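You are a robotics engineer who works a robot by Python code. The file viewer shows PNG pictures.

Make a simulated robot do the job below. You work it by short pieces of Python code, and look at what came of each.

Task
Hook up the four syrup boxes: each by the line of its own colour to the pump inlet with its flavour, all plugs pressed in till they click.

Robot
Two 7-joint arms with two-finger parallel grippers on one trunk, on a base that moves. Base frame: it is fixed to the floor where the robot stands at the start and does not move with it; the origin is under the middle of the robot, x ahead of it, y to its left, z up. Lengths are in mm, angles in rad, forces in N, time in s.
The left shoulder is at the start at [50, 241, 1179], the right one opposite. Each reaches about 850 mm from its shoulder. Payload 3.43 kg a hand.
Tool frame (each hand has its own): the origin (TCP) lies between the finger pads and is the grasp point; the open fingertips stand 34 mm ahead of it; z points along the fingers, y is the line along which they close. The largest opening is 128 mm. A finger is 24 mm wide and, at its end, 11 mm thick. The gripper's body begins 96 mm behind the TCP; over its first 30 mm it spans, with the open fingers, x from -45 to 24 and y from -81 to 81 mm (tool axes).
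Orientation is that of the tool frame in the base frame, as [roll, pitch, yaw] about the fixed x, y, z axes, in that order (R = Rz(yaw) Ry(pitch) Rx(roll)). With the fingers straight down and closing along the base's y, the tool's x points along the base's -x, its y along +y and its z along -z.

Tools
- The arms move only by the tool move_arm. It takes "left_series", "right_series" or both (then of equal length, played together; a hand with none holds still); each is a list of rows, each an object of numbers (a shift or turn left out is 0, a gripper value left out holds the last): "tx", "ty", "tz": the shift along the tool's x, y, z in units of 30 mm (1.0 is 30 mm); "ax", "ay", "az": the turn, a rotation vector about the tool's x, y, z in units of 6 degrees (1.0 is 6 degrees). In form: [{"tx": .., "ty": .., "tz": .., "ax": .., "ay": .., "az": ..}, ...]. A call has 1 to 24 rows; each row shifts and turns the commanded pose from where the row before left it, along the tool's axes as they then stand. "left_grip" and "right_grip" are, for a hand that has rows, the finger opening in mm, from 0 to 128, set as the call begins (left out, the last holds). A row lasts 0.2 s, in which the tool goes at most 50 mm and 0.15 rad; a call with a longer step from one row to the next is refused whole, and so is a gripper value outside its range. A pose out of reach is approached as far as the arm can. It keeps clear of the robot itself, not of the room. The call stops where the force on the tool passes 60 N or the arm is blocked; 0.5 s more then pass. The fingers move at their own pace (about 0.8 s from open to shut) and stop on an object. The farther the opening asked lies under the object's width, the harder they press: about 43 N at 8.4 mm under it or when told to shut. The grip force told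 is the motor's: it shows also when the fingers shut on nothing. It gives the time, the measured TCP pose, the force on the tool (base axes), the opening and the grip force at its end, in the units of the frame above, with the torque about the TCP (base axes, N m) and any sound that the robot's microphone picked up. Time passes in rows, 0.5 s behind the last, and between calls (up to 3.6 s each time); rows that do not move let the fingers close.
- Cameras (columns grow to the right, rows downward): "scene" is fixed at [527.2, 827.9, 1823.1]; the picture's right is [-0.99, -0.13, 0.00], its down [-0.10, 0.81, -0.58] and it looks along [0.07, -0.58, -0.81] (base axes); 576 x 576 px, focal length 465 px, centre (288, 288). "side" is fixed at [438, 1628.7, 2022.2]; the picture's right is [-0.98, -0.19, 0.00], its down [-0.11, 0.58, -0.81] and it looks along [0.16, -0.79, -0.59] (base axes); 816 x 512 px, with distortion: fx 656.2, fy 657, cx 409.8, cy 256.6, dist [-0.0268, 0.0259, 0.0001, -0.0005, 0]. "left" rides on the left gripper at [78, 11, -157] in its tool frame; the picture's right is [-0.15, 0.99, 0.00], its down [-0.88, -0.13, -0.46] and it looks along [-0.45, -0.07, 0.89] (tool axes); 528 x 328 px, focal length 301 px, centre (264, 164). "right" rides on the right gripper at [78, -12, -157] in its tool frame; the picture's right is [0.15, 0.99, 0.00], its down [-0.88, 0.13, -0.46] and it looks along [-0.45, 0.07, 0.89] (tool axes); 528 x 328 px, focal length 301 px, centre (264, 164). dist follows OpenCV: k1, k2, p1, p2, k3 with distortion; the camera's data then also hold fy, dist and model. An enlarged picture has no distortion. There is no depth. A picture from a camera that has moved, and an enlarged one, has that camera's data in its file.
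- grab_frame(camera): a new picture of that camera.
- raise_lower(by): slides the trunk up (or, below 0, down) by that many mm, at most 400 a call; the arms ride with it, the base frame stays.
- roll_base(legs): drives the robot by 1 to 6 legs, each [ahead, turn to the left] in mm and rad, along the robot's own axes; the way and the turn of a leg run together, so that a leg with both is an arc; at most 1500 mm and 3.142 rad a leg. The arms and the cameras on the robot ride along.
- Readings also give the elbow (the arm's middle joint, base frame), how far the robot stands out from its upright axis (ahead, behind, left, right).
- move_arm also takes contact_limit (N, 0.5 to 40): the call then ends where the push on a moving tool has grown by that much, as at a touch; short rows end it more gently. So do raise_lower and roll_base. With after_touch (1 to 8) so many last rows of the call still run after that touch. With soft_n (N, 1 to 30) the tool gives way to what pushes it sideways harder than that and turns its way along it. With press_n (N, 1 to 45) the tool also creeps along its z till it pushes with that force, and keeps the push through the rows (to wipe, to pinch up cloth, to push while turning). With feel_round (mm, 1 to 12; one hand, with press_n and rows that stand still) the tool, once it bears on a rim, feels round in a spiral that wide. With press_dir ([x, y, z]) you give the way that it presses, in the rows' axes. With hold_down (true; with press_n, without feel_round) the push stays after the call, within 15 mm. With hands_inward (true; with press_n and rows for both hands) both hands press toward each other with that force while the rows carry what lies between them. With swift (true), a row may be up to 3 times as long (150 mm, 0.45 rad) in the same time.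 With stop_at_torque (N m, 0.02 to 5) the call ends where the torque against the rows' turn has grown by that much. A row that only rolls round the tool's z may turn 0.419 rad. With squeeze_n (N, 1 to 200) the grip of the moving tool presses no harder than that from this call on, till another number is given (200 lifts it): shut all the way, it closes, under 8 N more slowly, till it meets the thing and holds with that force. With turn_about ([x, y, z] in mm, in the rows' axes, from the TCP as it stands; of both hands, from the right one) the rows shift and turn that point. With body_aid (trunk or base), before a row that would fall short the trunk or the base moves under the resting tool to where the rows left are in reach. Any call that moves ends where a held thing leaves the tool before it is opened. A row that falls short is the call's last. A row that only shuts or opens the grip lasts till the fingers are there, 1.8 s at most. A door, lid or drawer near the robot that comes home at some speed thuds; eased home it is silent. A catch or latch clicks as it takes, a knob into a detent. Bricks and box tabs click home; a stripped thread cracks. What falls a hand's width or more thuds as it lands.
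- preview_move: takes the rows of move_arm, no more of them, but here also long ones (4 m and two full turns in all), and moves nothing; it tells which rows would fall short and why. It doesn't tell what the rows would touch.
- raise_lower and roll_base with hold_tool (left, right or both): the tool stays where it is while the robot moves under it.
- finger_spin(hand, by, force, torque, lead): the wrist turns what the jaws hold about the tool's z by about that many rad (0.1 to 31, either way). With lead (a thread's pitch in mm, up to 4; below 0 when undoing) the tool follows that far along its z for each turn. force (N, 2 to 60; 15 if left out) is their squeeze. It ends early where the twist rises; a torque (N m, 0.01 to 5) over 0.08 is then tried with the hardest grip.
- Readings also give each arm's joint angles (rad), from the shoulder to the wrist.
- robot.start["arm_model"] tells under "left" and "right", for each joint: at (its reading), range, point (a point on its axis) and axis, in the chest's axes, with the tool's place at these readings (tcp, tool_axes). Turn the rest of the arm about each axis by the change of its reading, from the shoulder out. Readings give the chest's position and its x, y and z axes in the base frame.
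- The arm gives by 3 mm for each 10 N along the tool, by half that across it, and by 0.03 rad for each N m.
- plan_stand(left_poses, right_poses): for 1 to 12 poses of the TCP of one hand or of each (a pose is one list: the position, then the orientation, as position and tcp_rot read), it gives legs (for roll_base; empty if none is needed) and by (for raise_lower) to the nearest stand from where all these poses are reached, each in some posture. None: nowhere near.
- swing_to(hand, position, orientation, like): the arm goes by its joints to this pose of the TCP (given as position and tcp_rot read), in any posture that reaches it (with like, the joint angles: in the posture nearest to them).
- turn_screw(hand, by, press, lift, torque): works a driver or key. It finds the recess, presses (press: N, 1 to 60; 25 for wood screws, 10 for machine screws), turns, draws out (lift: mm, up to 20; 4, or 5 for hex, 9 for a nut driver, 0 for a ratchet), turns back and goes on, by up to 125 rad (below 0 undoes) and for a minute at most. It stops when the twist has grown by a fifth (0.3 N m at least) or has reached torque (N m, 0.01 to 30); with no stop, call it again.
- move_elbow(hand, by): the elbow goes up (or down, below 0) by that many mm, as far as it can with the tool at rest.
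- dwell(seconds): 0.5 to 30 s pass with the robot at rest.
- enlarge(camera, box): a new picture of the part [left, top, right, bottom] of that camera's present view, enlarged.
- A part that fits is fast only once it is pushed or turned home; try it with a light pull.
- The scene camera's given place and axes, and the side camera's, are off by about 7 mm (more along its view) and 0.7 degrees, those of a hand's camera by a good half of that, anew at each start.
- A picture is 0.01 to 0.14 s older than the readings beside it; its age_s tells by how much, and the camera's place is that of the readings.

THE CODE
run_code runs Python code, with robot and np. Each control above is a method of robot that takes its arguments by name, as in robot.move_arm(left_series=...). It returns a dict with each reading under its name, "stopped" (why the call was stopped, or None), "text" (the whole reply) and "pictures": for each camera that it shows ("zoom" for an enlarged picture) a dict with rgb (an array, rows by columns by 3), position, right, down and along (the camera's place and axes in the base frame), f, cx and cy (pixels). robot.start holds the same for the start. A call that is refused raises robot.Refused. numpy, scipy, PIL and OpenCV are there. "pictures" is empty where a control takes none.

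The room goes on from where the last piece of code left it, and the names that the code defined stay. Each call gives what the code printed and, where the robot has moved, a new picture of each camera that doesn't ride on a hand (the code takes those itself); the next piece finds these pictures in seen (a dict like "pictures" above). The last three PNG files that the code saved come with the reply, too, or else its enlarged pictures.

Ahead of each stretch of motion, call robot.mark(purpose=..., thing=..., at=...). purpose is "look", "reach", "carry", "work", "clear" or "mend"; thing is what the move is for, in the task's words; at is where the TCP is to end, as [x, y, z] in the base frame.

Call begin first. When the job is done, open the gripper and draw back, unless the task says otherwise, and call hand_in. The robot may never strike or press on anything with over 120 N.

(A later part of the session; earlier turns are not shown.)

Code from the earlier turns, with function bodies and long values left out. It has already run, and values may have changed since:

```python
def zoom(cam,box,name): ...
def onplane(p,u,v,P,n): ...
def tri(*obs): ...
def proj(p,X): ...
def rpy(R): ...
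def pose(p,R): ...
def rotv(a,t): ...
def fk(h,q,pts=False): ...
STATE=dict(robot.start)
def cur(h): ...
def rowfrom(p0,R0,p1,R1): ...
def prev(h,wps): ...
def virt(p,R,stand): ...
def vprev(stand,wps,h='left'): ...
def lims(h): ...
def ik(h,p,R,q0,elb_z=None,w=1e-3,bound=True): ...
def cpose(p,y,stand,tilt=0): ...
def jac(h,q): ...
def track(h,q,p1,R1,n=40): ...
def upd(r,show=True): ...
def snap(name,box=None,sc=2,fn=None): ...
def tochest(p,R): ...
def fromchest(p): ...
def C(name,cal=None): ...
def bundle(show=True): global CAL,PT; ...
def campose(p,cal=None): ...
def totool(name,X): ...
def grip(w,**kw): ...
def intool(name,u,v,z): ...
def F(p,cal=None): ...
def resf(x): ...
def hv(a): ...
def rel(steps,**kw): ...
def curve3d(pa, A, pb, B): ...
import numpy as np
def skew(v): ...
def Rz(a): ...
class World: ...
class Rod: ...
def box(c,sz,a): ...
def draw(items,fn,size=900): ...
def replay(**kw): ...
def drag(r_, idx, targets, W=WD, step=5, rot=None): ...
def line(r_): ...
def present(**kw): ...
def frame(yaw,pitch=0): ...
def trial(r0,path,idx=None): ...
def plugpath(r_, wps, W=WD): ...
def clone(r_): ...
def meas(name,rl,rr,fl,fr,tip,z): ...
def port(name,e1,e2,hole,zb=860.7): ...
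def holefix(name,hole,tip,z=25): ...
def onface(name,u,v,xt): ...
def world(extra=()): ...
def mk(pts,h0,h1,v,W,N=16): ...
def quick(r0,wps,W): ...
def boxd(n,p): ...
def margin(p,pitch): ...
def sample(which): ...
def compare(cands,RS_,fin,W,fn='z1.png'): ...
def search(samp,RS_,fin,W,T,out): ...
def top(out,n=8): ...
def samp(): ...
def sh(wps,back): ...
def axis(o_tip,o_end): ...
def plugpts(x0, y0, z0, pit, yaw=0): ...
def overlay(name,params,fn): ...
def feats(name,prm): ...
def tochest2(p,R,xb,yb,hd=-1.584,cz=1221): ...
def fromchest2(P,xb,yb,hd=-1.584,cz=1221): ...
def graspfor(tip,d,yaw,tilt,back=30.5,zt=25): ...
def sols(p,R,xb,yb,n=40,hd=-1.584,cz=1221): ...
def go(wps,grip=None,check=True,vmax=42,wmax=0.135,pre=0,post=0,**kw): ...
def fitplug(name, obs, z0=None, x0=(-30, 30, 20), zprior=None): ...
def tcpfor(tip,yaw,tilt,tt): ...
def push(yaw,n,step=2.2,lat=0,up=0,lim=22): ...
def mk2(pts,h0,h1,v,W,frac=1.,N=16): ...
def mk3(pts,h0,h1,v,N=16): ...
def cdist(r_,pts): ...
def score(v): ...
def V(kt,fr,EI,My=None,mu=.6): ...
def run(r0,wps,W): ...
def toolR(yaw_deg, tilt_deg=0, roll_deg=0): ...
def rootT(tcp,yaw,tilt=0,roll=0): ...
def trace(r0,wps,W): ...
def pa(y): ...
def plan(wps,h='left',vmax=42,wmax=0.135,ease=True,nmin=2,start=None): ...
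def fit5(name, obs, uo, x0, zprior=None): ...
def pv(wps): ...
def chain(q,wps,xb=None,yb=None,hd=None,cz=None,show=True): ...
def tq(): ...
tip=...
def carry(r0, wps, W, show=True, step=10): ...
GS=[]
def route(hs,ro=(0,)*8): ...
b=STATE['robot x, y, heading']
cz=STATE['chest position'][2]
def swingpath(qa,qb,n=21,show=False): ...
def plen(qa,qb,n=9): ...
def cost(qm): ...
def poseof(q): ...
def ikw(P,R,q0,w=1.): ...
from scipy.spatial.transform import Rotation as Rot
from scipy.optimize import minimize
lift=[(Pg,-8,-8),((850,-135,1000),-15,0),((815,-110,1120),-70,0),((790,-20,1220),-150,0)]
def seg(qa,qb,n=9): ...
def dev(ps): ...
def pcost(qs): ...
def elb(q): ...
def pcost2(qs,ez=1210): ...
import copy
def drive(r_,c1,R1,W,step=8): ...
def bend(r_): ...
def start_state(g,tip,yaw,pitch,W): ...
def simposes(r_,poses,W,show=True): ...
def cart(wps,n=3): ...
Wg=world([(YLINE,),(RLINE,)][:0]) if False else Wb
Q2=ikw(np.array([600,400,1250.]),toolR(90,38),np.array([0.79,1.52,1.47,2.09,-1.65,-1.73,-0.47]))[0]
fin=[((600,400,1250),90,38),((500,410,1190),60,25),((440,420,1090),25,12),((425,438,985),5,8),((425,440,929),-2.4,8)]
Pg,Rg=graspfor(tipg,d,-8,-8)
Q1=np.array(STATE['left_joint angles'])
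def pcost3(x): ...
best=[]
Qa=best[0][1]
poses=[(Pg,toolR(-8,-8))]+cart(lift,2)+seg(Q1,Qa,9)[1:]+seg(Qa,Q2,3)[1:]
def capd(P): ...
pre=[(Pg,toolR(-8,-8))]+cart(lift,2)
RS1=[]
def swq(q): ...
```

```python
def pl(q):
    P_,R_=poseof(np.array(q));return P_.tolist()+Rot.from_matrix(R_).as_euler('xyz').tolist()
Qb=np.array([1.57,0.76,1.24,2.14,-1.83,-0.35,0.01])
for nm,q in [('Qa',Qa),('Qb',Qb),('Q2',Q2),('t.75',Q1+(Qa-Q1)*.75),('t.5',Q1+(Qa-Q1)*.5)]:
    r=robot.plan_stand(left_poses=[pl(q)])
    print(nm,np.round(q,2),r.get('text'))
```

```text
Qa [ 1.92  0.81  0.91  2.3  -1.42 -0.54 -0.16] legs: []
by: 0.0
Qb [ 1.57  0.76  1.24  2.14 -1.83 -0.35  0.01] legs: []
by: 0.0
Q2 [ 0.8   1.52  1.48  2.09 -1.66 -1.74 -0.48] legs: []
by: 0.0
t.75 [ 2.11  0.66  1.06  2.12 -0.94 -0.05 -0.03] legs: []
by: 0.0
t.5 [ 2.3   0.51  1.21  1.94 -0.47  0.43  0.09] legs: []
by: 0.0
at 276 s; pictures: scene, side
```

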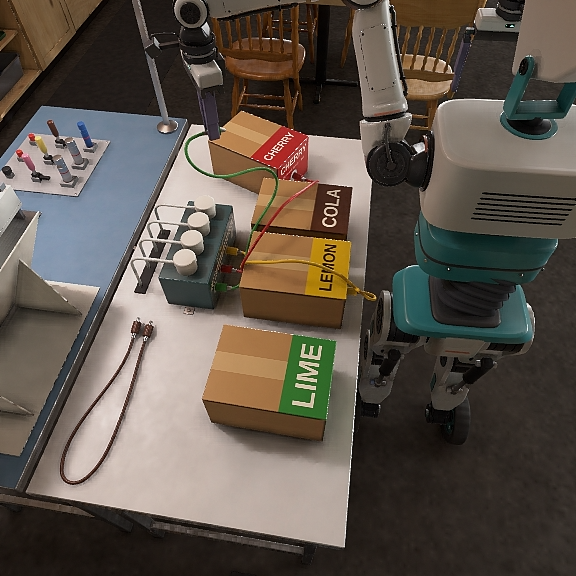

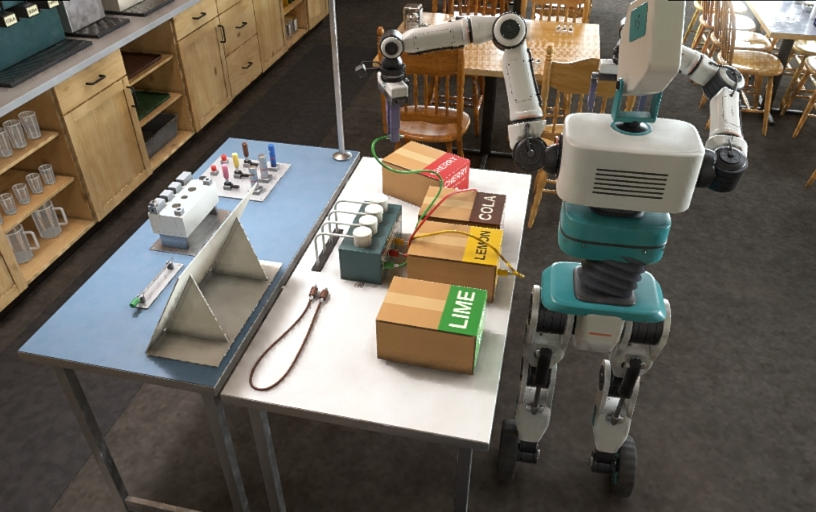

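```python
def rowsof(poses,start=None):
    p0,R0=start if start is not None else cur('left');rows=[]
    for p,R in poses:
        t=R0.T@(p-p0)/30;a=np.degrees(Rot.from_matrix(R0.T@R).as_rotvec())/6
        rows.append(dict(tx=float(t[0]),ty=float(t[1]),tz=float(t[2]),ax=float(a[0]),ay=float(a[1]),az=float(a[2])));p0,R0=p,R
    return rows
ps=seg(Q1,Qa,13)[1:]+seg(Qa,Q2,5)[1:]+cart(fin,2)
print(len(ps))
r=robot.preview_move(left_series=rowsof(ps));print(r['text'])
r=robot.preview_move(left_series=rowsof(ps[:16]));print(r['text'])
r=robot.preview_move(left_series=rowsof(ps[:12]));print(r['text'])
```

```text
24
left hand would fall short: row 18, 19, 20, 21, 22, 23, 24 (row 18: joint 1 at its end (1 is at the shoulder); short by 18.0 mm and 0.087 rad; another posture of the arm reaches the last pose; with body_aid the robot looks for a place from which the rows are in reach)
every row is in reach
every row is in reach
at 276 s; pictures: scene, side
```

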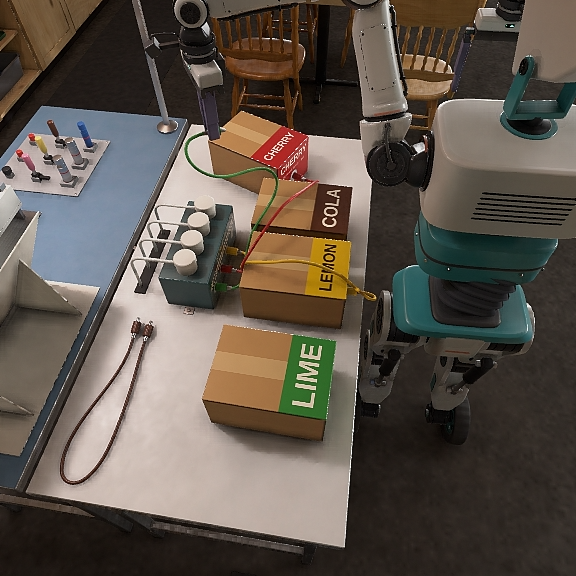

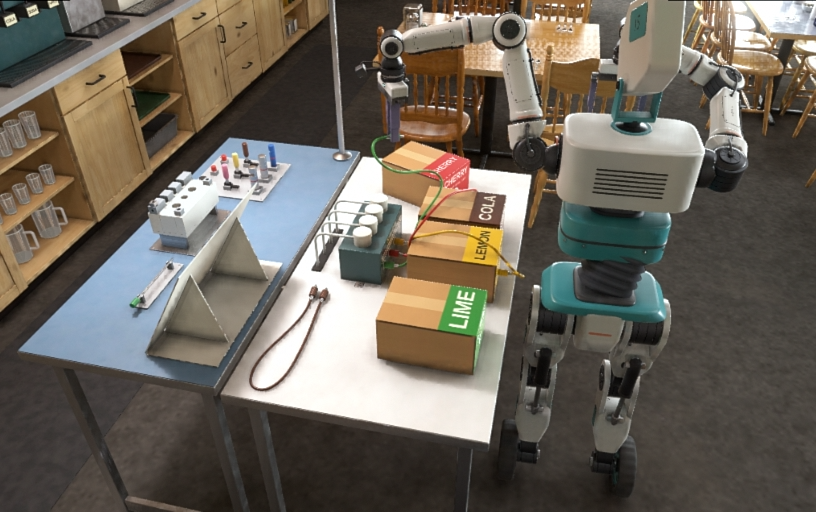

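```python
cands=[('t.87',Q1+(Qa-Q1)*.87),('Qb',Qb),('t.75',Q1+(Qa-Q1)*.75),('t.5',Q1+(Qa-Q1)*.5)]
for nm,q in cands:
    print(nm,swingpath(Q1,q),swingpath(q,Q2))
for nm,q in cands:
    try:
        r=swq(q);print('accepted',nm);break
    except robot.Refused as e:
        print(nm,'refused',e)
snap('g25',None,2,'a.png')
```

```text
t.87 (np.float64(72.0), np.float64(26.0), 1164) (np.float64(63.0), np.float64(28.0), 1202)
Qb (np.float64(108.0), np.float64(22.0), 1167) (np.float64(42.0), np.float64(17.0), 1201)
t.75 (np.float64(67.0), np.float64(26.0), 1164) (np.float64(80.0), np.float64(31.0), 1191)
t.5 (np.float64(52.0), np.float64(26.0), 1164) (np.float64(109.0), np.float64(39.0), 1171)
t.87 refused it found no way there; nothing moved
Qb refused it found no way there; nothing moved
t.75 refused it found no way there; nothing moved
t 278.3 stop None L [805.6, 330.9, 1275.7] [-1.84, -0.079, -0.168] F [-0.2, -0.1, -0.9] Tq [-0.02, 0.04, 0.0] w 17.5 42.8
   q [2.271, 0.532, 1.197, 1.946, -0.394, 0.405, 0.033] elb [581.0, -125.8, 1398.2] base [165.3, 117.0, -1.563] chest [165.2, 112.7, 1223.9]
   * stops so far 1
accepted t.5
at 279 s; pictures: scene, side, a.png
```

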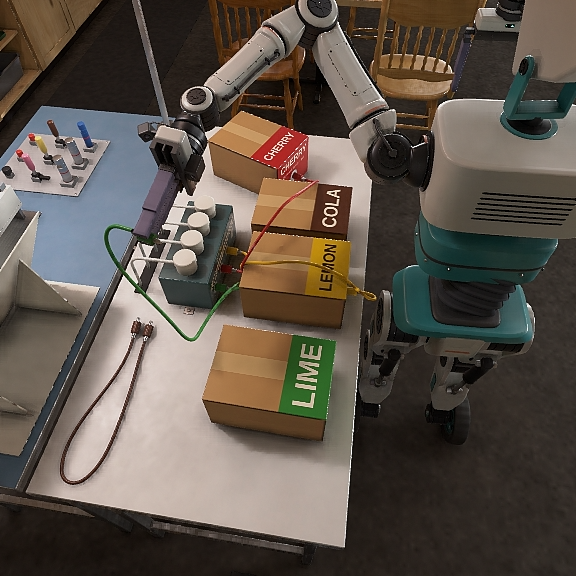

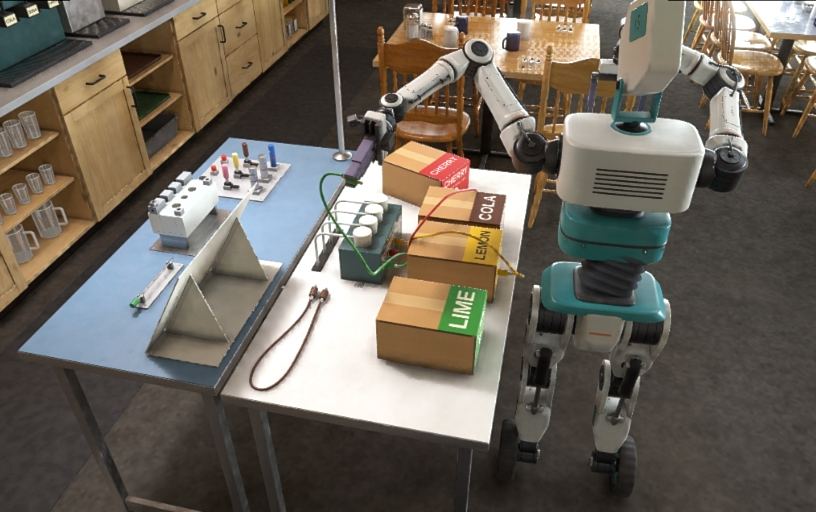

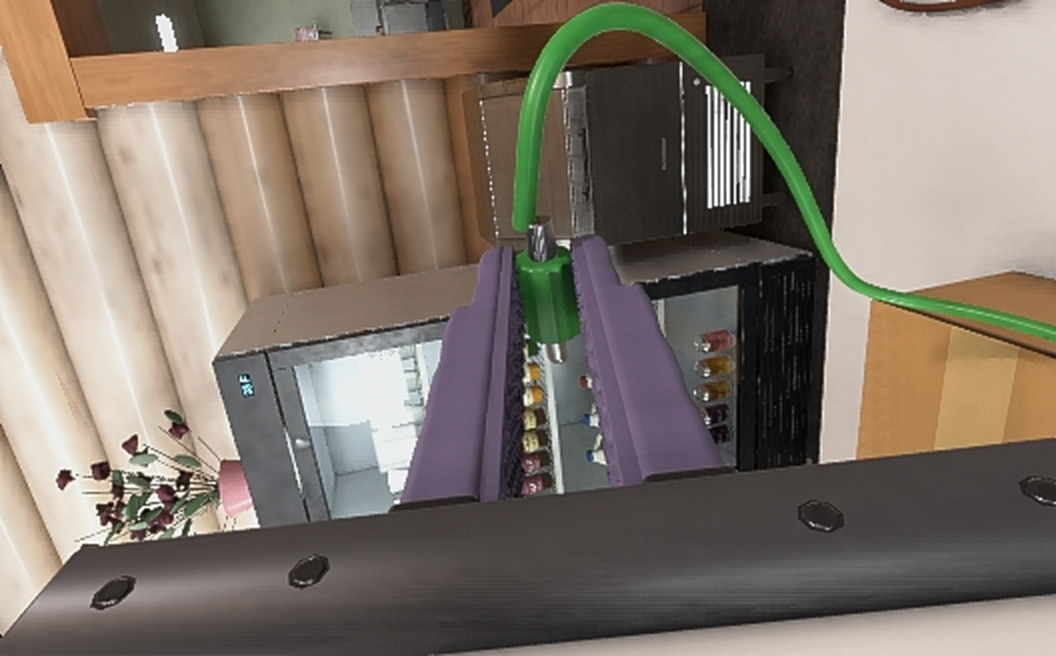

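```python
snap('g26',[215,85,335,185],2,'a.png')
Q1b=np.array(STATE['left_joint angles'])
print(swingpath(Q1b,Q2,9,True))
for q in [Qa,Qb]: print(swingpath(Q1b,q),swingpath(q,Q2))
```

```text
0.00 [ 806.  334. 1274.] [ 0.18  0.95 -0.27] [ 582. -122. 1396.]
  0.12 [ 842.  348. 1280.] [ 0.33  0.94 -0.12] [ 612. -130. 1345.]
  0.25 [ 863.  363. 1269.] [ 0.44  0.89 -0.1 ] [ 640. -123. 1297.]
  0.38 [ 861.  386. 1247.] [ 0.49  0.86 -0.17] [ 663. -103. 1256.]
  0.50 [ 832.  415. 1227.] [ 0.44  0.85 -0.29] [ 683.  -73. 1224.]
  0.62 [ 779.  439. 1218.] [ 0.33  0.84 -0.43] [ 698.  -36. 1204.]
  0.75 [ 714.  449. 1221.] [ 0.18  0.81 -0.56] [ 709.    3. 1199.]
  0.88 [ 650.  436. 1233.] [ 0.05  0.73 -0.68] [ 716.   41. 1207.]
  1.00 [ 600.  400. 1250.] [ 0.    0.62 -0.79] [ 717.   73. 1228.]
(np.float64(105.0), np.float64(32.0), 1176)
(np.float64(46.0), np.float64(0.0), 1219) (np.float64(43.0), np.float64(25.0), 1204)
(np.float64(50.0), np.float64(0.0), 1204) (np.float64(42.0), np.float64(17.0), 1201)
at 283 s; pictures: a.png
```

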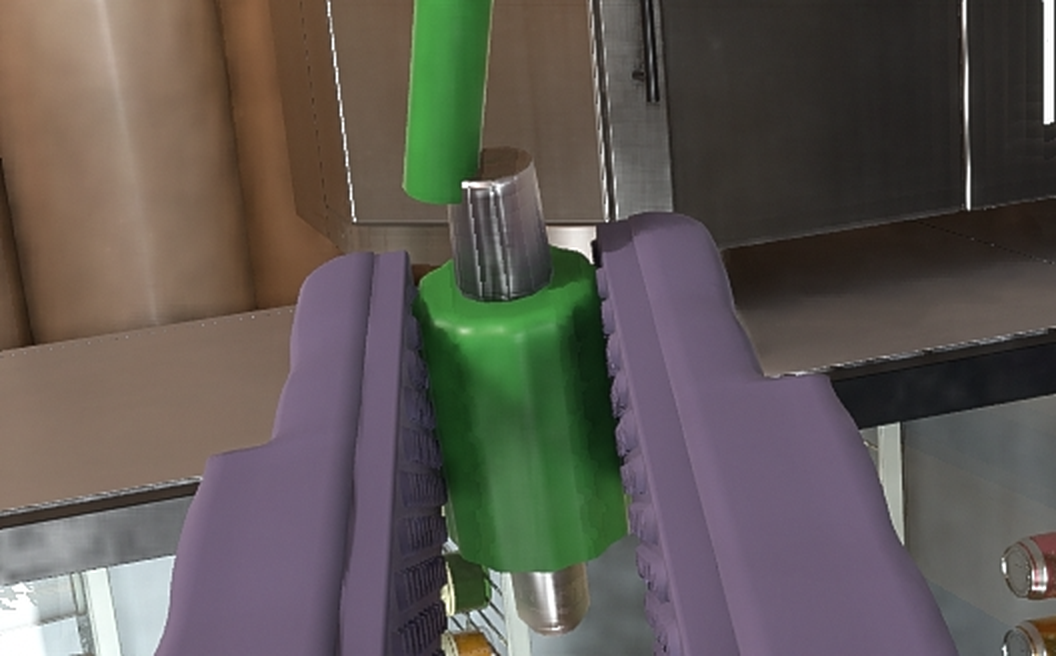

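```python
zoom('scene',[90,190,270,370],'a')
zoom('side',[300,150,440,290],'b')
snap('g27',[215,85,335,185],2,'c.png')
```

```text
Traceback (most recent call last):
  File "code220", line 1, in <module>
    zoom('scene',[90,190,270,370],'a')
    ~~~~^^^^^^^^^^^^^^^^^^^^^^^^^^^^^^
  File "code2", line 3, in zoom
    p=robot.enlarge(camera=cam,box=box)['pictures']['zoom']; save(p,name); return p
                                                             ~~~~^^^^^^^^
  File "code1", line 9, in save
    im.save(name)
    ~~~~~~~^^^^^^
ValueError: unknown file extension:
at 287 s; pictures: 504_zoom.png
```

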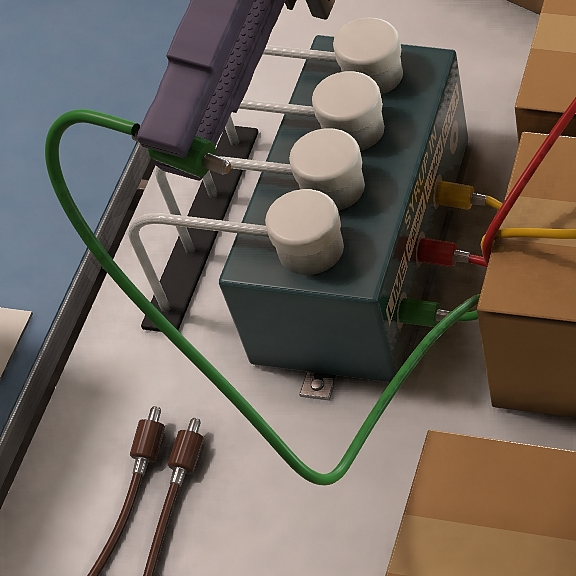

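```python
zoom('side',[305,150,395,210],'b.png')
snap('g27',[215,85,335,185],2,'c.png')
```

```text
at 291 s; pictures: b.png, c.png
```

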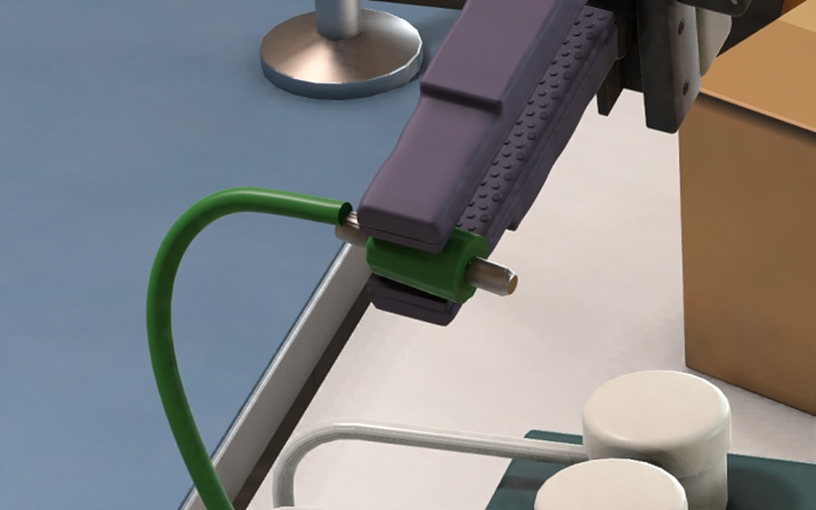

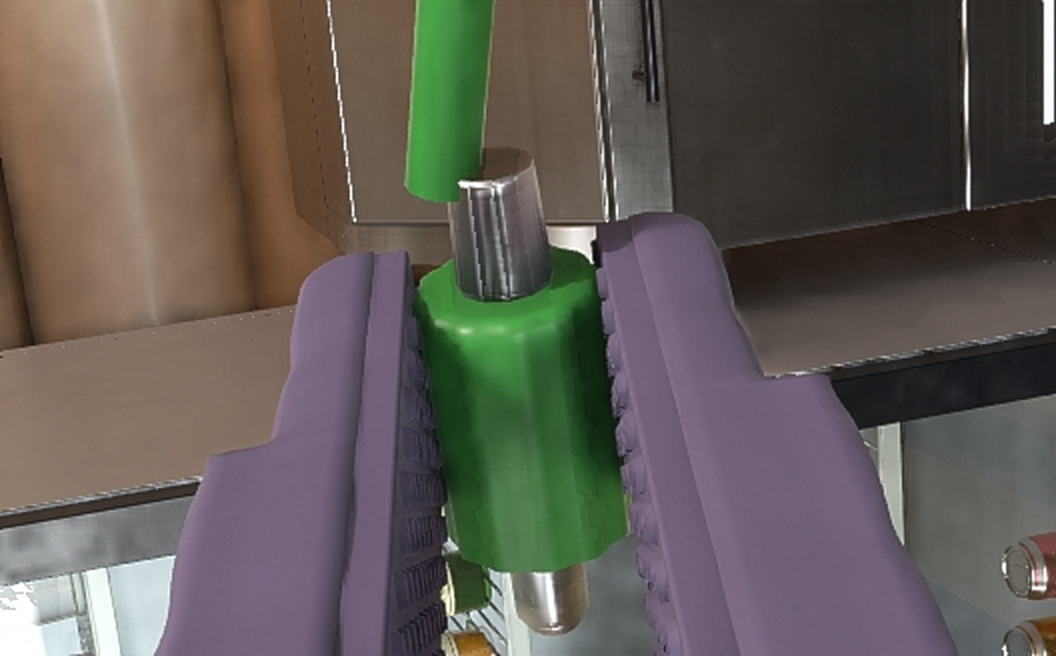

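```python
Q1b=np.array(STATE['left_joint angles'])
cands=[('Q2',Q2),('mid',(Qa+Q2)/2),('Qa',Qa),('Qb',Qb),('half',Q1b+(Qa-Q1b)*0.7)]
for nm,q in cands:
    print(nm,np.round(q,2),swingpath(Q1b,q))
for nm,q in cands:
    try:
        r=swq(q);print('accepted',nm);break
    except robot.Refused as e:
        print(nm,'refused',e)
snap('g28',None,2,'a.png')
```

```text
Q2 [ 0.8   1.52  1.48  2.09 -1.66 -1.74 -0.48] (np.float64(105.0), np.float64(33.0), 1176)
mid [ 1.36  1.16  1.2   2.2  -1.54 -1.14 -0.32] (np.float64(58.0), np.float64(0.0), 1196)
Qa [ 1.92  0.81  0.91  2.3  -1.42 -0.54 -0.16] (np.float64(46.0), np.float64(0.0), 1219)
Qb [ 1.57  0.76  1.24  2.14 -1.83 -0.35  0.01] (np.float64(50.0), np.float64(0.0), 1204)
half [ 2.03  0.73  1.    2.2  -1.11 -0.25 -0.1 ] (np.float64(24.0), np.float64(0.0), 1219)
Q2 refused it found no way there; nothing moved
mid refused it found no way there; nothing moved
Qa refused it found no way there; nothing moved
t 297.6 stop None L [757.3, 368.5, 1298.4] [2.376, 1.476, -2.518] F [0.2, -1.3, -0.5] Tq [0.0, 0.04, -0.01] w 17.5 42.5
   q [2.332, 0.525, 1.161, 2.135, -1.368, 0.374, -0.763] elb [578.5, -116.1, 1407.1] base [165.3, 117.0, -1.563] chest [165.1, 112.8, 1224.3]
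   * stops so far 1
accepted Qb
at 298 s; pictures: scene, side, a.png
```

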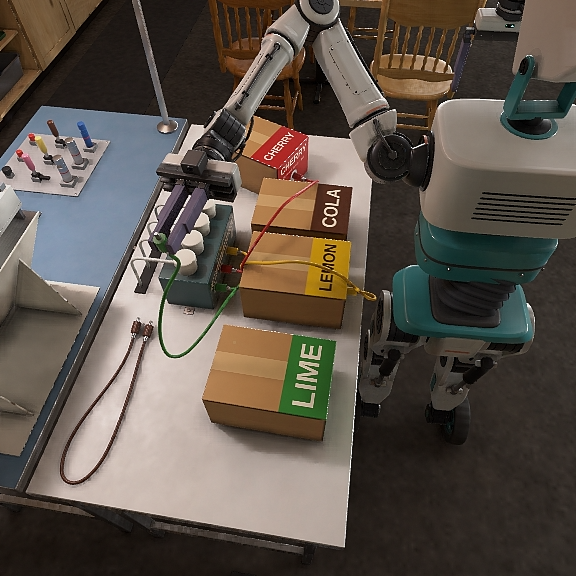

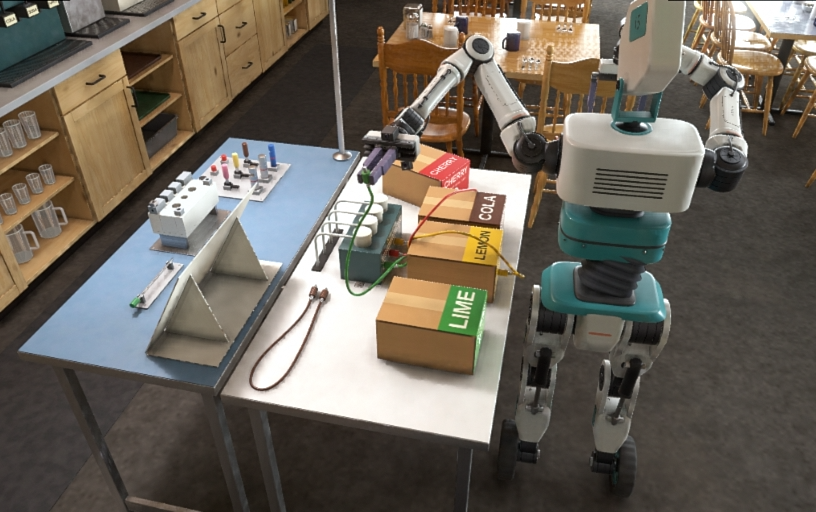

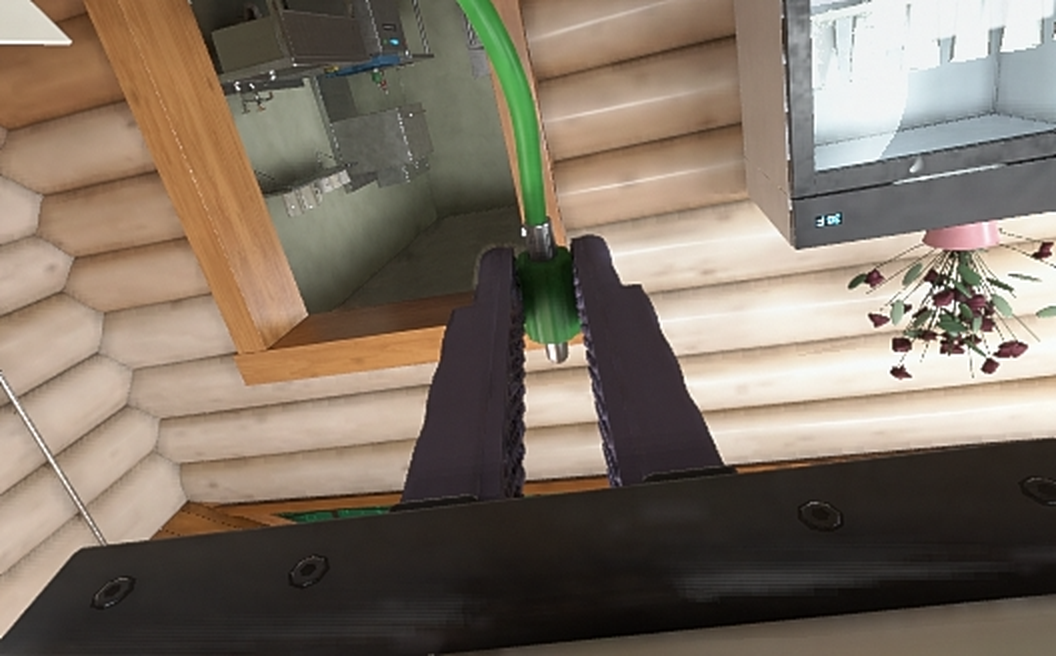

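```python
qn=np.array(STATE['left_joint angles'])
def pts(q):
    o=fk('left',q,True);return np.array([fromchest2(np.array(x),b[0],b[1],b[2],cz) for x in o[2]])
J=pts(qn);print(J)
def selfmotion(q,n=30,step=0.05):
    q=q.copy();P0,R0=poseof(q);out=[]
    J=pts(q);S=J[1];Wc=J[5];E=J[3];z=R0[:,2]
    u=(Wc-S)/np.linalg.norm(Wc-S)
    for a in np.arange(-n,n+1)*step:
        E2=S+Rot.from_rotvec(u*a).apply(E-S);f=(Wc-E2)/np.linalg.norm(Wc-E2)
        out.append((a,*E2,np.arccos(f@z)))
    return np.array(out)
print(selfmotion(qn,10,0.1))
o=fk('left',qn,True);print(o[3])
```

```text
[[ 342.48   68.38 1223.9 ]
 [ 406.88   68.88 1223.9 ]
 [ 453.92   11.02 1279.44]
 [ 579.61 -111.76 1408.34]
 [ 634.58  -33.99 1385.15]
 [ 715.34  139.71 1315.03]
 [ 725.36  193.66 1311.25]]
[[  -1.    499.67   93.62 1519.3     1.24]
 [  -0.9   505.68   68.63 1518.39    1.15]
 [  -0.8   512.33   44.01 1515.01    1.07]
 [  -0.7   519.55   20.01 1509.21    0.98]
 [  -0.6   527.28   -3.12 1501.03    0.9 ]
 [  -0.5   535.43  -25.16 1490.57    0.81]
 [  -0.4   543.93  -45.89 1477.93    0.73]
 [  -0.3   552.68  -65.09 1463.23    0.64]
 [  -0.2   561.61  -82.59 1446.61    0.56]
 [  -0.1   570.61  -98.19 1428.26    0.47]
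 [   0.    579.61 -111.76 1408.34    0.39]
 [   0.1   588.51 -123.14 1387.06    0.31]
 [   0.2   597.23 -132.23 1364.63    0.25]
 [   0.3   605.67 -138.94 1341.28    0.19]
 [   0.4   613.75 -143.2  1317.23    0.17]
 [   0.5   621.39 -144.97 1292.73    0.2 ]
 [   0.6   628.52 -144.22 1268.03    0.25]
 [   0.7   635.06 -140.97 1243.37    0.32]
 [   0.8   640.95 -135.25 1218.99    0.4 ]
 [   0.9   646.13 -127.12 1195.14    0.48]
 [   1.    650.54 -116.66 1172.06    0.57]]
[[ 0.   -1.    0.  ]
 [-0.69  0.    0.72]
 [-0.63 -0.5  -0.6 ]
 [-0.49 -0.34  0.8 ]
 [ 0.85 -0.4   0.34]
 [ 0.1   0.76  0.64]
 [ 0.98 -0.19  0.07]]
at 298 s; pictures: none, as the robot has not moved
```

```python
P0,R0=cur('left')
Pq,Rq=poseof(qn)
P2,R2=poseof(Q2)
def short(t):
    return t[:150].replace('left hand would fall short: ','').replace('\n',' ')
for q6e in (-0.25,-0.45):
  for dq5 in (-0.3,0,0.3):
    qa=qn.copy();qa[5]=0.0;qa[4]+=dq5*0.5;qa[6]-=dq5*0.5
    qb=qn.copy();qb[5]=q6e;qb[4]+=dq5;qb[6]-=dq5
    ps=seg(qn,qa,3)[1:]+seg(qa,qb,3)[1:]+seg(qb,Q2,7)[1:]+cart(fin,2)
    r=robot.preview_move(left_series=rowsof(ps));print(q6e,dq5,np.round(poseof(qb)[0]),len(ps),short(r['text']))
```

```text
-0.25 -0.3 [ 821.  307. 1187.] 18 row 12, 13, 14, 15, 16, 17, 18 (row 12: joint 1 at its end (1 is at the shoulder); short by 16.0 mm and 0.07 rad; another 
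-0.25 0 [ 836.  304. 1196.] 18 row 12, 13, 14, 15, 16, 17, 18 (row 12: joint 1 at its end (1 is at the shoulder); short by 16.0 mm and 0.07 rad; another 
-0.25 0.3 [ 848.  304. 1209.] 18 row 12, 13, 14, 15, 16, 17, 18 (row 12: joint 1 at its end (1 is at the shoulder); short by 17.0 mm and 0.07 rad; another 
-0.45 -0.3 [ 827.  273. 1155.] 18 row 12, 13, 14, 15, 16, 17, 18 (row 12: joint 1 at its end (1 is at the shoulder); short by 19.0 mm and 0.087 rad; another
-0.45 0 [ 852.  268. 1172.] 18 row 12, 13, 14, 15, 16, 17, 18 (row 12: joint 1 at its end (1 is at the shoulder); short by 19.0 mm and 0.087 rad; another
-0.45 0.3 [ 873.  267. 1194.] 18 row 12, 13, 14, 15, 16, 17, 18 (row 12: joint 1 at its end (1 is at the shoulder); short by 18.0 mm and 0.087 rad; another
at 301 s; pictures: scene, side
```

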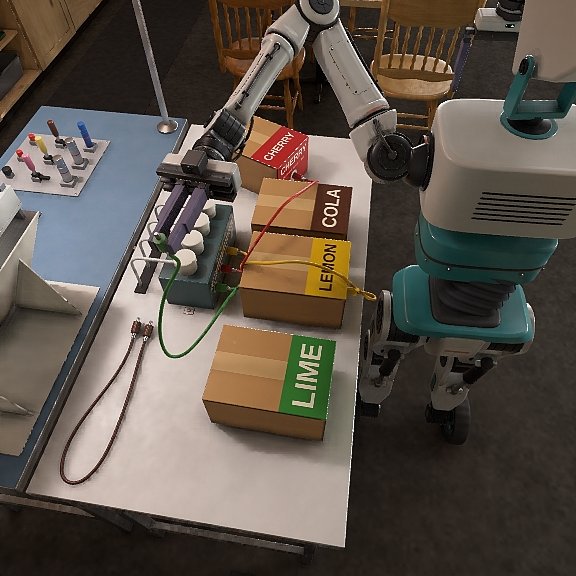

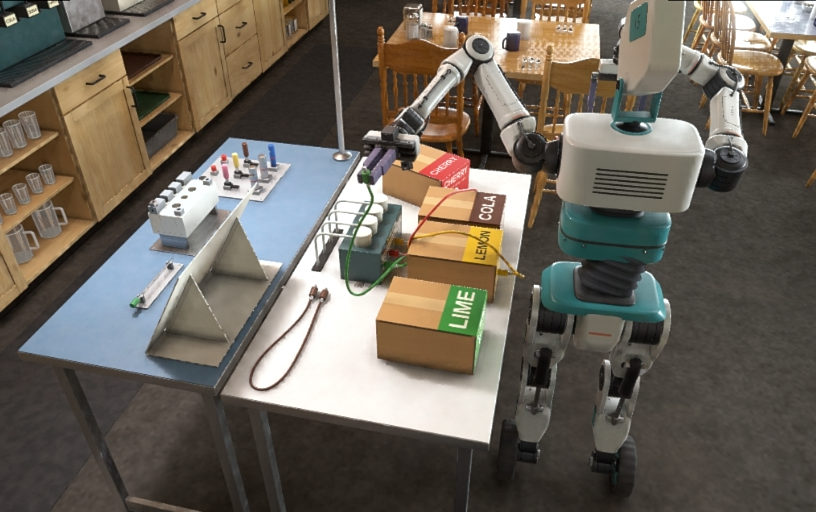

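```python
def rolltest(ps,sgn=1,n=8):
    p,R=ps[-1];ex=[(p,R@Rot.from_rotvec([0,0,sgn*0.45*k]).as_matrix()) for k in range(1,n+1)]
    return robot.preview_move(left_series=rowsof(ps+ex))['text']
for q6e in (-0.5,-0.9):
  for dq5 in (-0.3,0,0.3):
    qa=qn.copy();qa[5]=0.0;qa[4]+=dq5*0.5;qa[6]-=dq5*0.5
    qb=qn.copy();qb[5]=q6e;qb[4]+=dq5;qb[6]-=dq5
    ps=seg(qn,qa,3)[1:]+seg(qa,qb,4)[1:]
    print(q6e,dq5,np.round(poseof(qb)[0]),len(ps),'|',short(rolltest(ps,1)),'|',short(rolltest(ps,-1,10)))
```

```text
-0.5 -0.3 [ 827.  264. 1148.] 5 | row 13 (row 13: joint 5, 7 at its end (1 is at the shoulder); short by 1.0 mm and 0.087 rad; another posture of the arm re | every row is in reach
-0.5 0 [ 855.  258. 1166.] 5 | row 13 (row 13: joint 5, 7 at its end (1 is at the shoulder); short by 1.0 mm and 0.14 rad; another posture of the arm rea | every row is in reach
-0.5 0.3 [ 878.  257. 1191.] 5 | every row is in reach | every row is in reach
-0.9 -0.3 [ 822.  179. 1108.] 5 | row 12, 13 (row 12: joint 1, 7 at its end (1 is at the shoulder); short by 2.0 mm and 0.052 rad; another posture of the ar | row 13, 14, 15 (row 13: joint 7 at its end (1 is at the shoulder); short by 1.0 mm and 0.105 rad; another posture of the a
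-0.9 0 [ 868.  169. 1138.] 5 | row 12, 13 (row 12: joint 6, 7 at its end (1 is at the shoulder); short by 1.0 mm and 0.297 rad; another posture of the ar | row 14, 15 (row 14: joint 1, 7 at its end (1 is at the shoulder); short by 1.0 mm and 0.122 rad; another posture of the ar
-0.9 0.3 [ 906.  168. 1178.] 5 | every row is in reach | every row is in reach
at 301 s; pictures: scene, side
```

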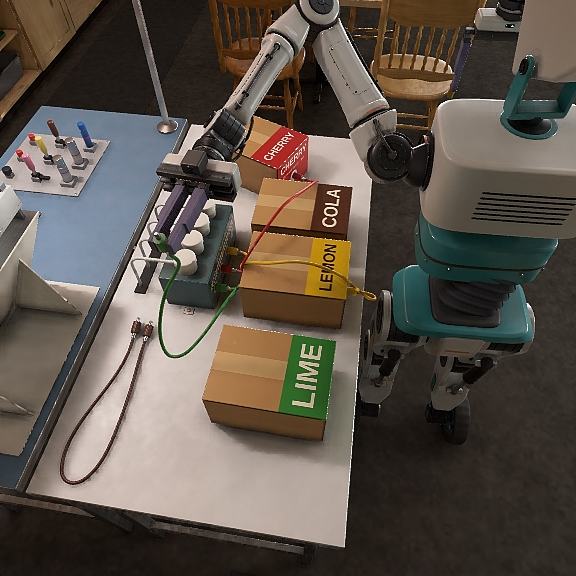

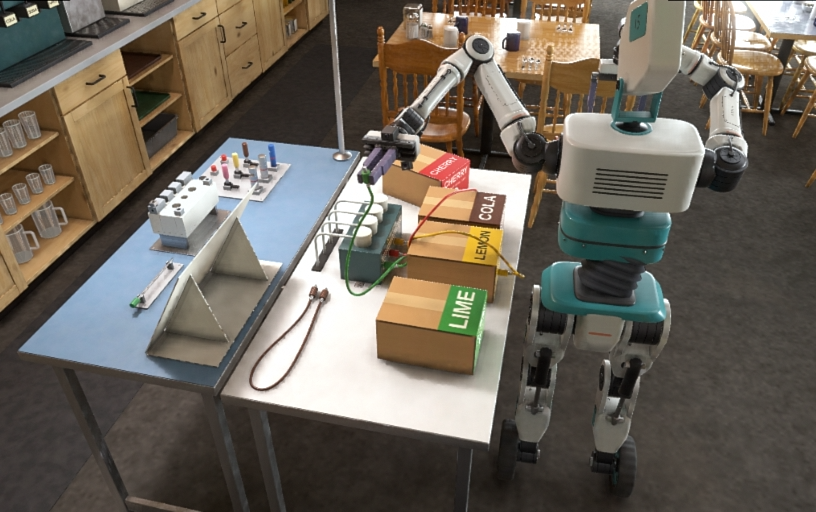

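```python
import re
def firstshort(t):
    m=re.search(r'row (\d+): ([^(;]*)',t);return (int(m.group(1)),m.group(2).strip()) if m else None
def Rfrom(z,xhint):
    z=np.array(z,float);z/=np.linalg.norm(z);x=np.array(xhint,float);x-=z*(x@z);x/=np.linalg.norm(x);return np.c_[x,np.cross(z,x),z]
Pe=np.array([660,360,1230.]);Re=toolR(88,38)
print(Re)
def bulge(beta,n=8):
    w=Rot.from_matrix(Re@R0.T).as_rotvec();out=[]
    for t in np.arange(1,n+1)/n:
        s=np.sin(np.pi*min(1,t**0.8))
        R=Rot.from_rotvec([0,0,-beta*s]).as_matrix()@Rot.from_rotvec(w*t).as_matrix()@R0
        p=P0+(Pe-P0)*t+np.array([1,-0.2,0])*200*beta*s
        out.append((p,R))
    return out
for beta in (0,0.1,0.2,0.3,0.4,0.5):
    ps=bulge(beta)
    print(beta,firstshort(rolltest(ps,1,9)),firstshort(rolltest(ps,-1,10)))
```

```text
[[-0.03 -1.    0.02]
 [-0.79  0.03  0.62]
 [-0.62  0.   -0.79]]
0 (11, 'joint 1, 7 at its end') None
0.1 (11, 'joint 1, 7 at its end') None
0.2 (11, 'joint 1, 7 at its end') None
0.3 (11, 'joint 1, 7 at its end') None
0.4 (16, 'joint 5, 7 at its end') None
0.5 (16, 'joint 5, 7 at its end') None
at 301 s; pictures: scene, side
```

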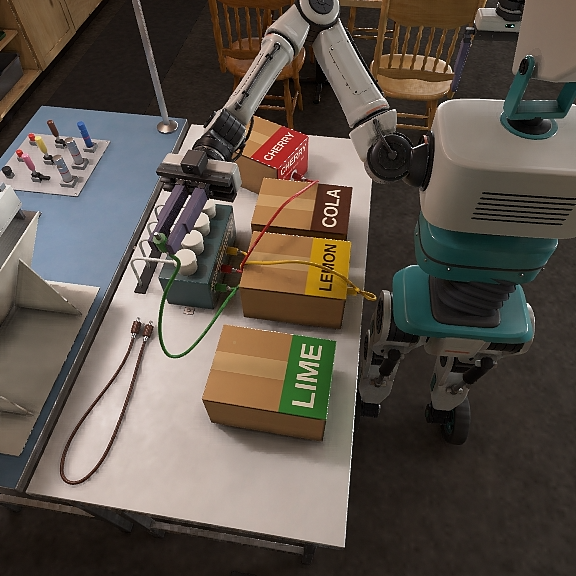

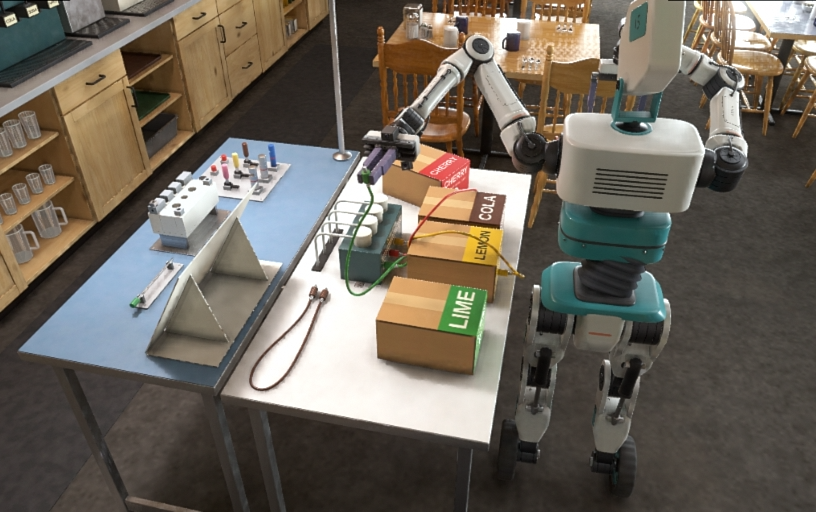

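```python
Pe=np.array([670,365,1235.]);Re=toolR(88,38)
for beta in (0.35,0.4,0.45,0.5,0.55,0.6):
    ps=bulge(beta,14);rw=rowsof(ps)
    mx=max(np.linalg.norm([r_['tx'],r_['ty'],r_['tz']])*30 for r_ in rw);ma=max(np.radians(np.linalg.norm([r_['ax'],r_['ay'],r_['az']])*6) for r_ in rw)
    print(beta,round(mx),round(ma,3),firstshort(rolltest(ps,1,9)), np.round(ps[5][0]))
```

```text
0.35 21 0.132 (23, 'joint 5, 7 at its end') [ 790.  353. 1271.]
0.4 25 0.149 (23, 'joint 5, 7 at its end') [ 800.  351. 1271.]
0.45 28 0.166 (23, 'joint 5, 7 at its end') [ 810.  349. 1271.]
0.5 32 0.184 (23, 'joint 5, 7 at its end') [ 820.  347. 1271.]
0.55 36 0.201 (23, 'joint 5, 7 at its end') [ 830.  345. 1271.]
0.6 40 0.219 (23, 'joint 5, 7 at its end') [ 840.  343. 1271.]
at 301 s; pictures: scene, side
```

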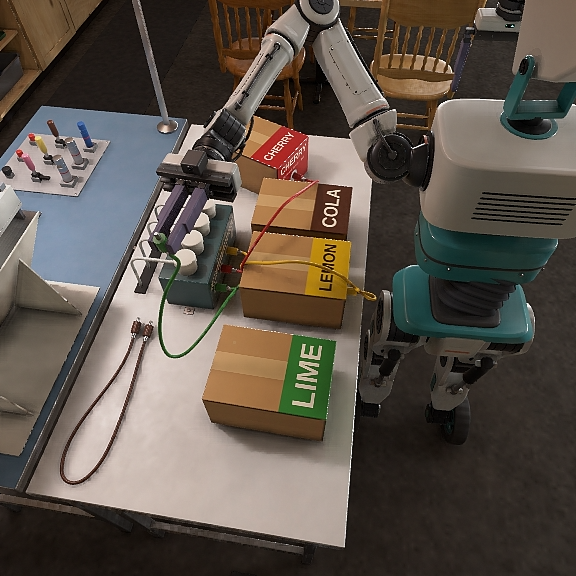

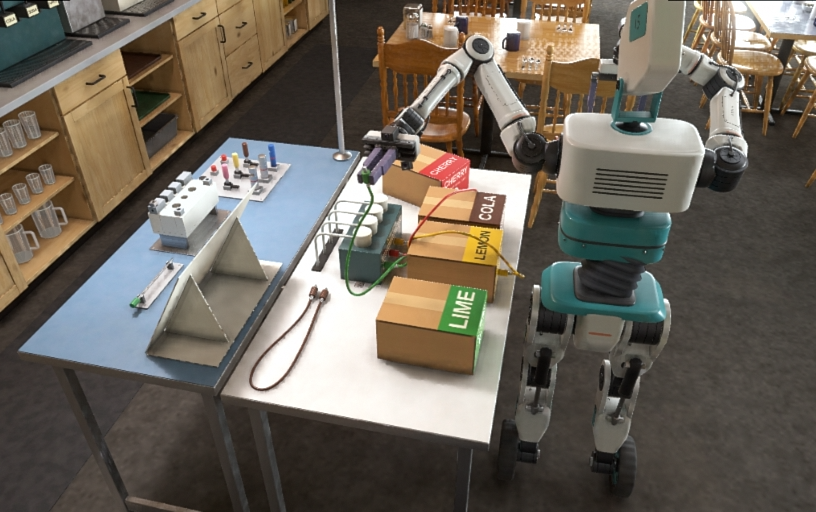

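```python
def resample(dense,vmax=42,wmax=0.13):
    p0,R0_=cur('left');c=[0]
    pp,RR=p0,R0_
    for p,R in dense:
        c.append(c[-1]+max(np.linalg.norm(p-pp)/vmax,np.linalg.norm(Rot.from_matrix(R@RR.T).as_rotvec())/wmax));pp,RR=p,R
    n=int(np.ceil(c[-1]));idx=[min(len(dense)-1,int(np.searchsorted(c[1:],c[-1]*k/n-1e-9))) for k in range(1,n+1)]
    return [dense[i] for i in idx]
ps=resample(bulge(0.47,600))
print(len(ps),firstshort(rolltest(ps,1,9)))
r=robot.move_arm(left_series=rowsof(ps));upd(r)
```

```text
11 (20, 'joint 5, 7 at its end')
t 303.6 stop None L [669.1, 362.3, 1234.6] [-3.135, 0.662, -1.601] F [0.5, 0.2, -0.4] Tq [0.0, 0.04, 0.01] w 17.5 43.1
   q [2.393, 0.691, 0.618, 2.023, -2.313, -0.922, 0.101] elb [614.5, -77.6, 1404.7] base [165.3, 117.0, -1.563] chest [165.4, 111.6, 1224.7]
   * left joints allow a turn about the tool's z of [3.491, -3.142]
   * stops so far 1
at 304 s; pictures: scene, side
```

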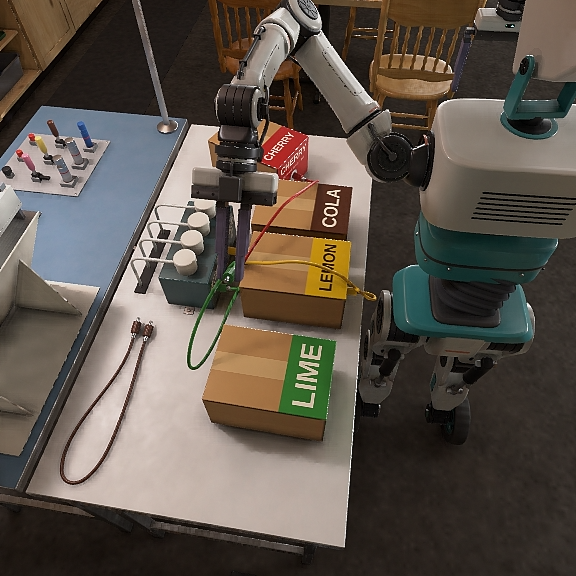

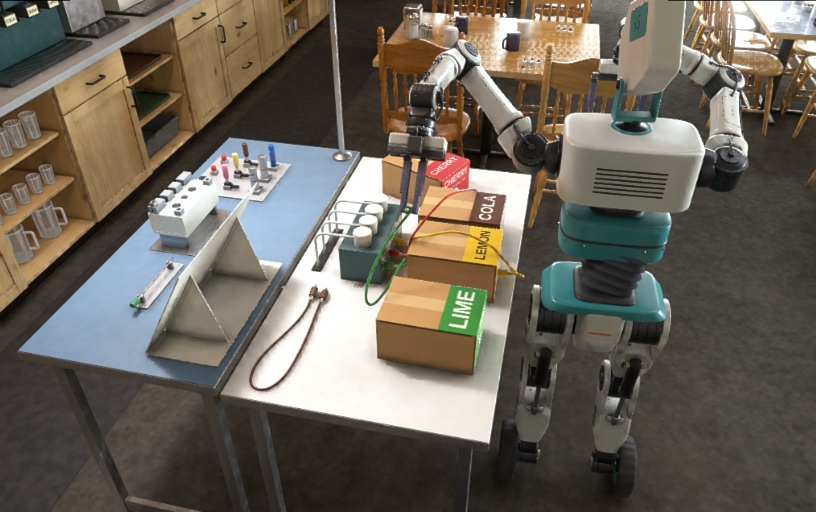

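```python
qn=np.array(STATE['left_joint angles'])
print(selfmotion(qn,12,0.1)[12:])
P0,R0=cur('left')
fin=[(P0,88,38),((590,385,1240),80,34),((500,400,1190),58,25),((440,410,1090),25,12),((425,436,985),5,8),((425,440,929),-2.4,8)]
print(robot.preview_move(left_series=rowsof(cart(fin,3)))['text'])
o=ikw(P0,R0,np.array([1.0,1.3,1.4,2.0,-1.7,-1.5,-0.3]));print(o)
chain(o[0],fin[1:])
```

```text
[[   0.    614.55  -75.   1404.61    0.97]
 [   0.1   629.74  -75.51 1385.05    1.03]
 [   0.2   644.04  -73.79 1364.91    1.1 ]
 [   0.3   657.33  -69.85 1344.39    1.16]
 [   0.4   669.45  -63.72 1323.68    1.24]
 [   0.5   680.31  -55.47 1303.01    1.31]
 [   0.6   689.78  -45.18 1282.57    1.39]
 [   0.7   697.77  -32.96 1262.58    1.47]
 [   0.8   704.21  -18.92 1243.22    1.55]
 [   0.9   709.02   -3.21 1224.69    1.63]
 [   1.    712.16   14.02 1207.18    1.71]
 [   1.1   713.6    32.59 1190.87    1.79]
 [   1.2   713.33   52.33 1175.91    1.88]]
every row is in reach
(array([ 0.98,  1.33,  1.29,  2.03, -1.65, -1.76, -0.26]), np.float64(0.0), array([ 713.,   22., 1198.]))
   [ 590  385 1240] (80, 34) q [ 1.01  1.57  1.28  2.16 -1.63 -1.85 -0.73] m 0.16 err 0.0 elb [ 717.   84. 1239.] min z 1199
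   [ 500  400 1190] (58, 25) q [ 1.1   1.93  1.4   2.22 -1.64 -1.95 -1.51] m 0.05 err 0.0 elb [ 689.  182. 1286.] min z 1240
   [ 440  410 1090] (25, 12) q [ 1.3   2.14  1.55  2.11 -1.66 -1.84 -2.24] m 0.05 err 0.0 elb [ 656.  247. 1275.] min z 1274
   [425 436 985] (5, 8) q [ 1.51  2.2   1.67  1.99 -1.51 -1.63 -2.54] m 0.17 err 0.0 elb [ 644.  269. 1235.] min z 1235
   [425 440 929] (-2.4, 8) q [ 1.61  2.23  1.72  1.94 -1.42 -1.53 -2.67] m 0.34 err 0.0 elb [ 638.  276. 1213.] min z 1213
at 304 s; pictures: scene, side
```

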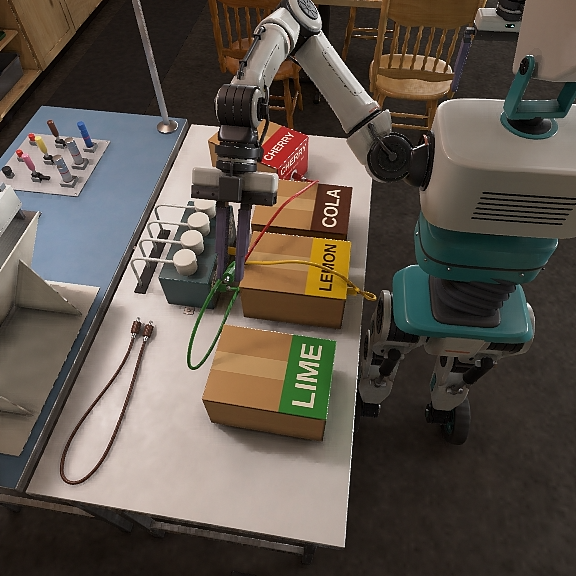

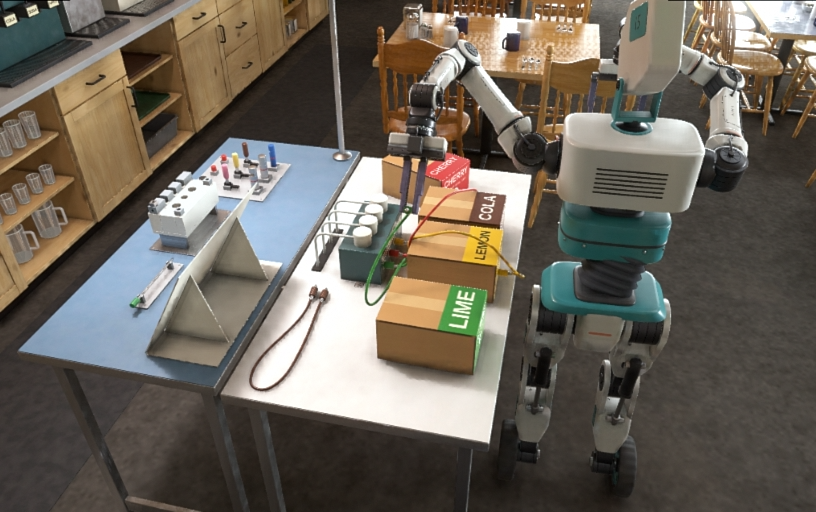

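```python
fin=[(P0,88,38),((590,380,1240),80,34),((500,390,1190),58,25),((440,405,1090),25,12),((420,425,1020),10,9)]
ps=resample(cart(fin,100),40,0.12)
print(len(ps),robot.preview_move(left_series=rowsof(ps))['text'])
print(robot.preview_move(left_series=rowsof(ps+cart([fin[-1],((425,440,929),-2.4,8)],3)))['text'])
r=robot.move_arm(left_series=rowsof(ps));upd(r)
snap('g30',None,2,'a.png')
```

```text
13 every row is in reach
every row is in reach
t 309.7 stop None L [419.0, 427.4, 1021.1] [-3.138, 0.151, -2.963] F [0.3, -0.7, 0.1] Tq [0.04, 0.0, 0.06] w 17.5 42.9
   q [1.168, 2.246, 1.951, 2.019, -1.679, -1.534, -2.473] elb [635.0, 261.4, 1298.1] base [165.3, 117.0, -1.563] chest [164.3, 113.2, 1223.6]
   * left joints allow a turn about the tool's z of [0.524, -5.411]
   * stops so far 1
at 310 s; pictures: scene, side, a.png
```

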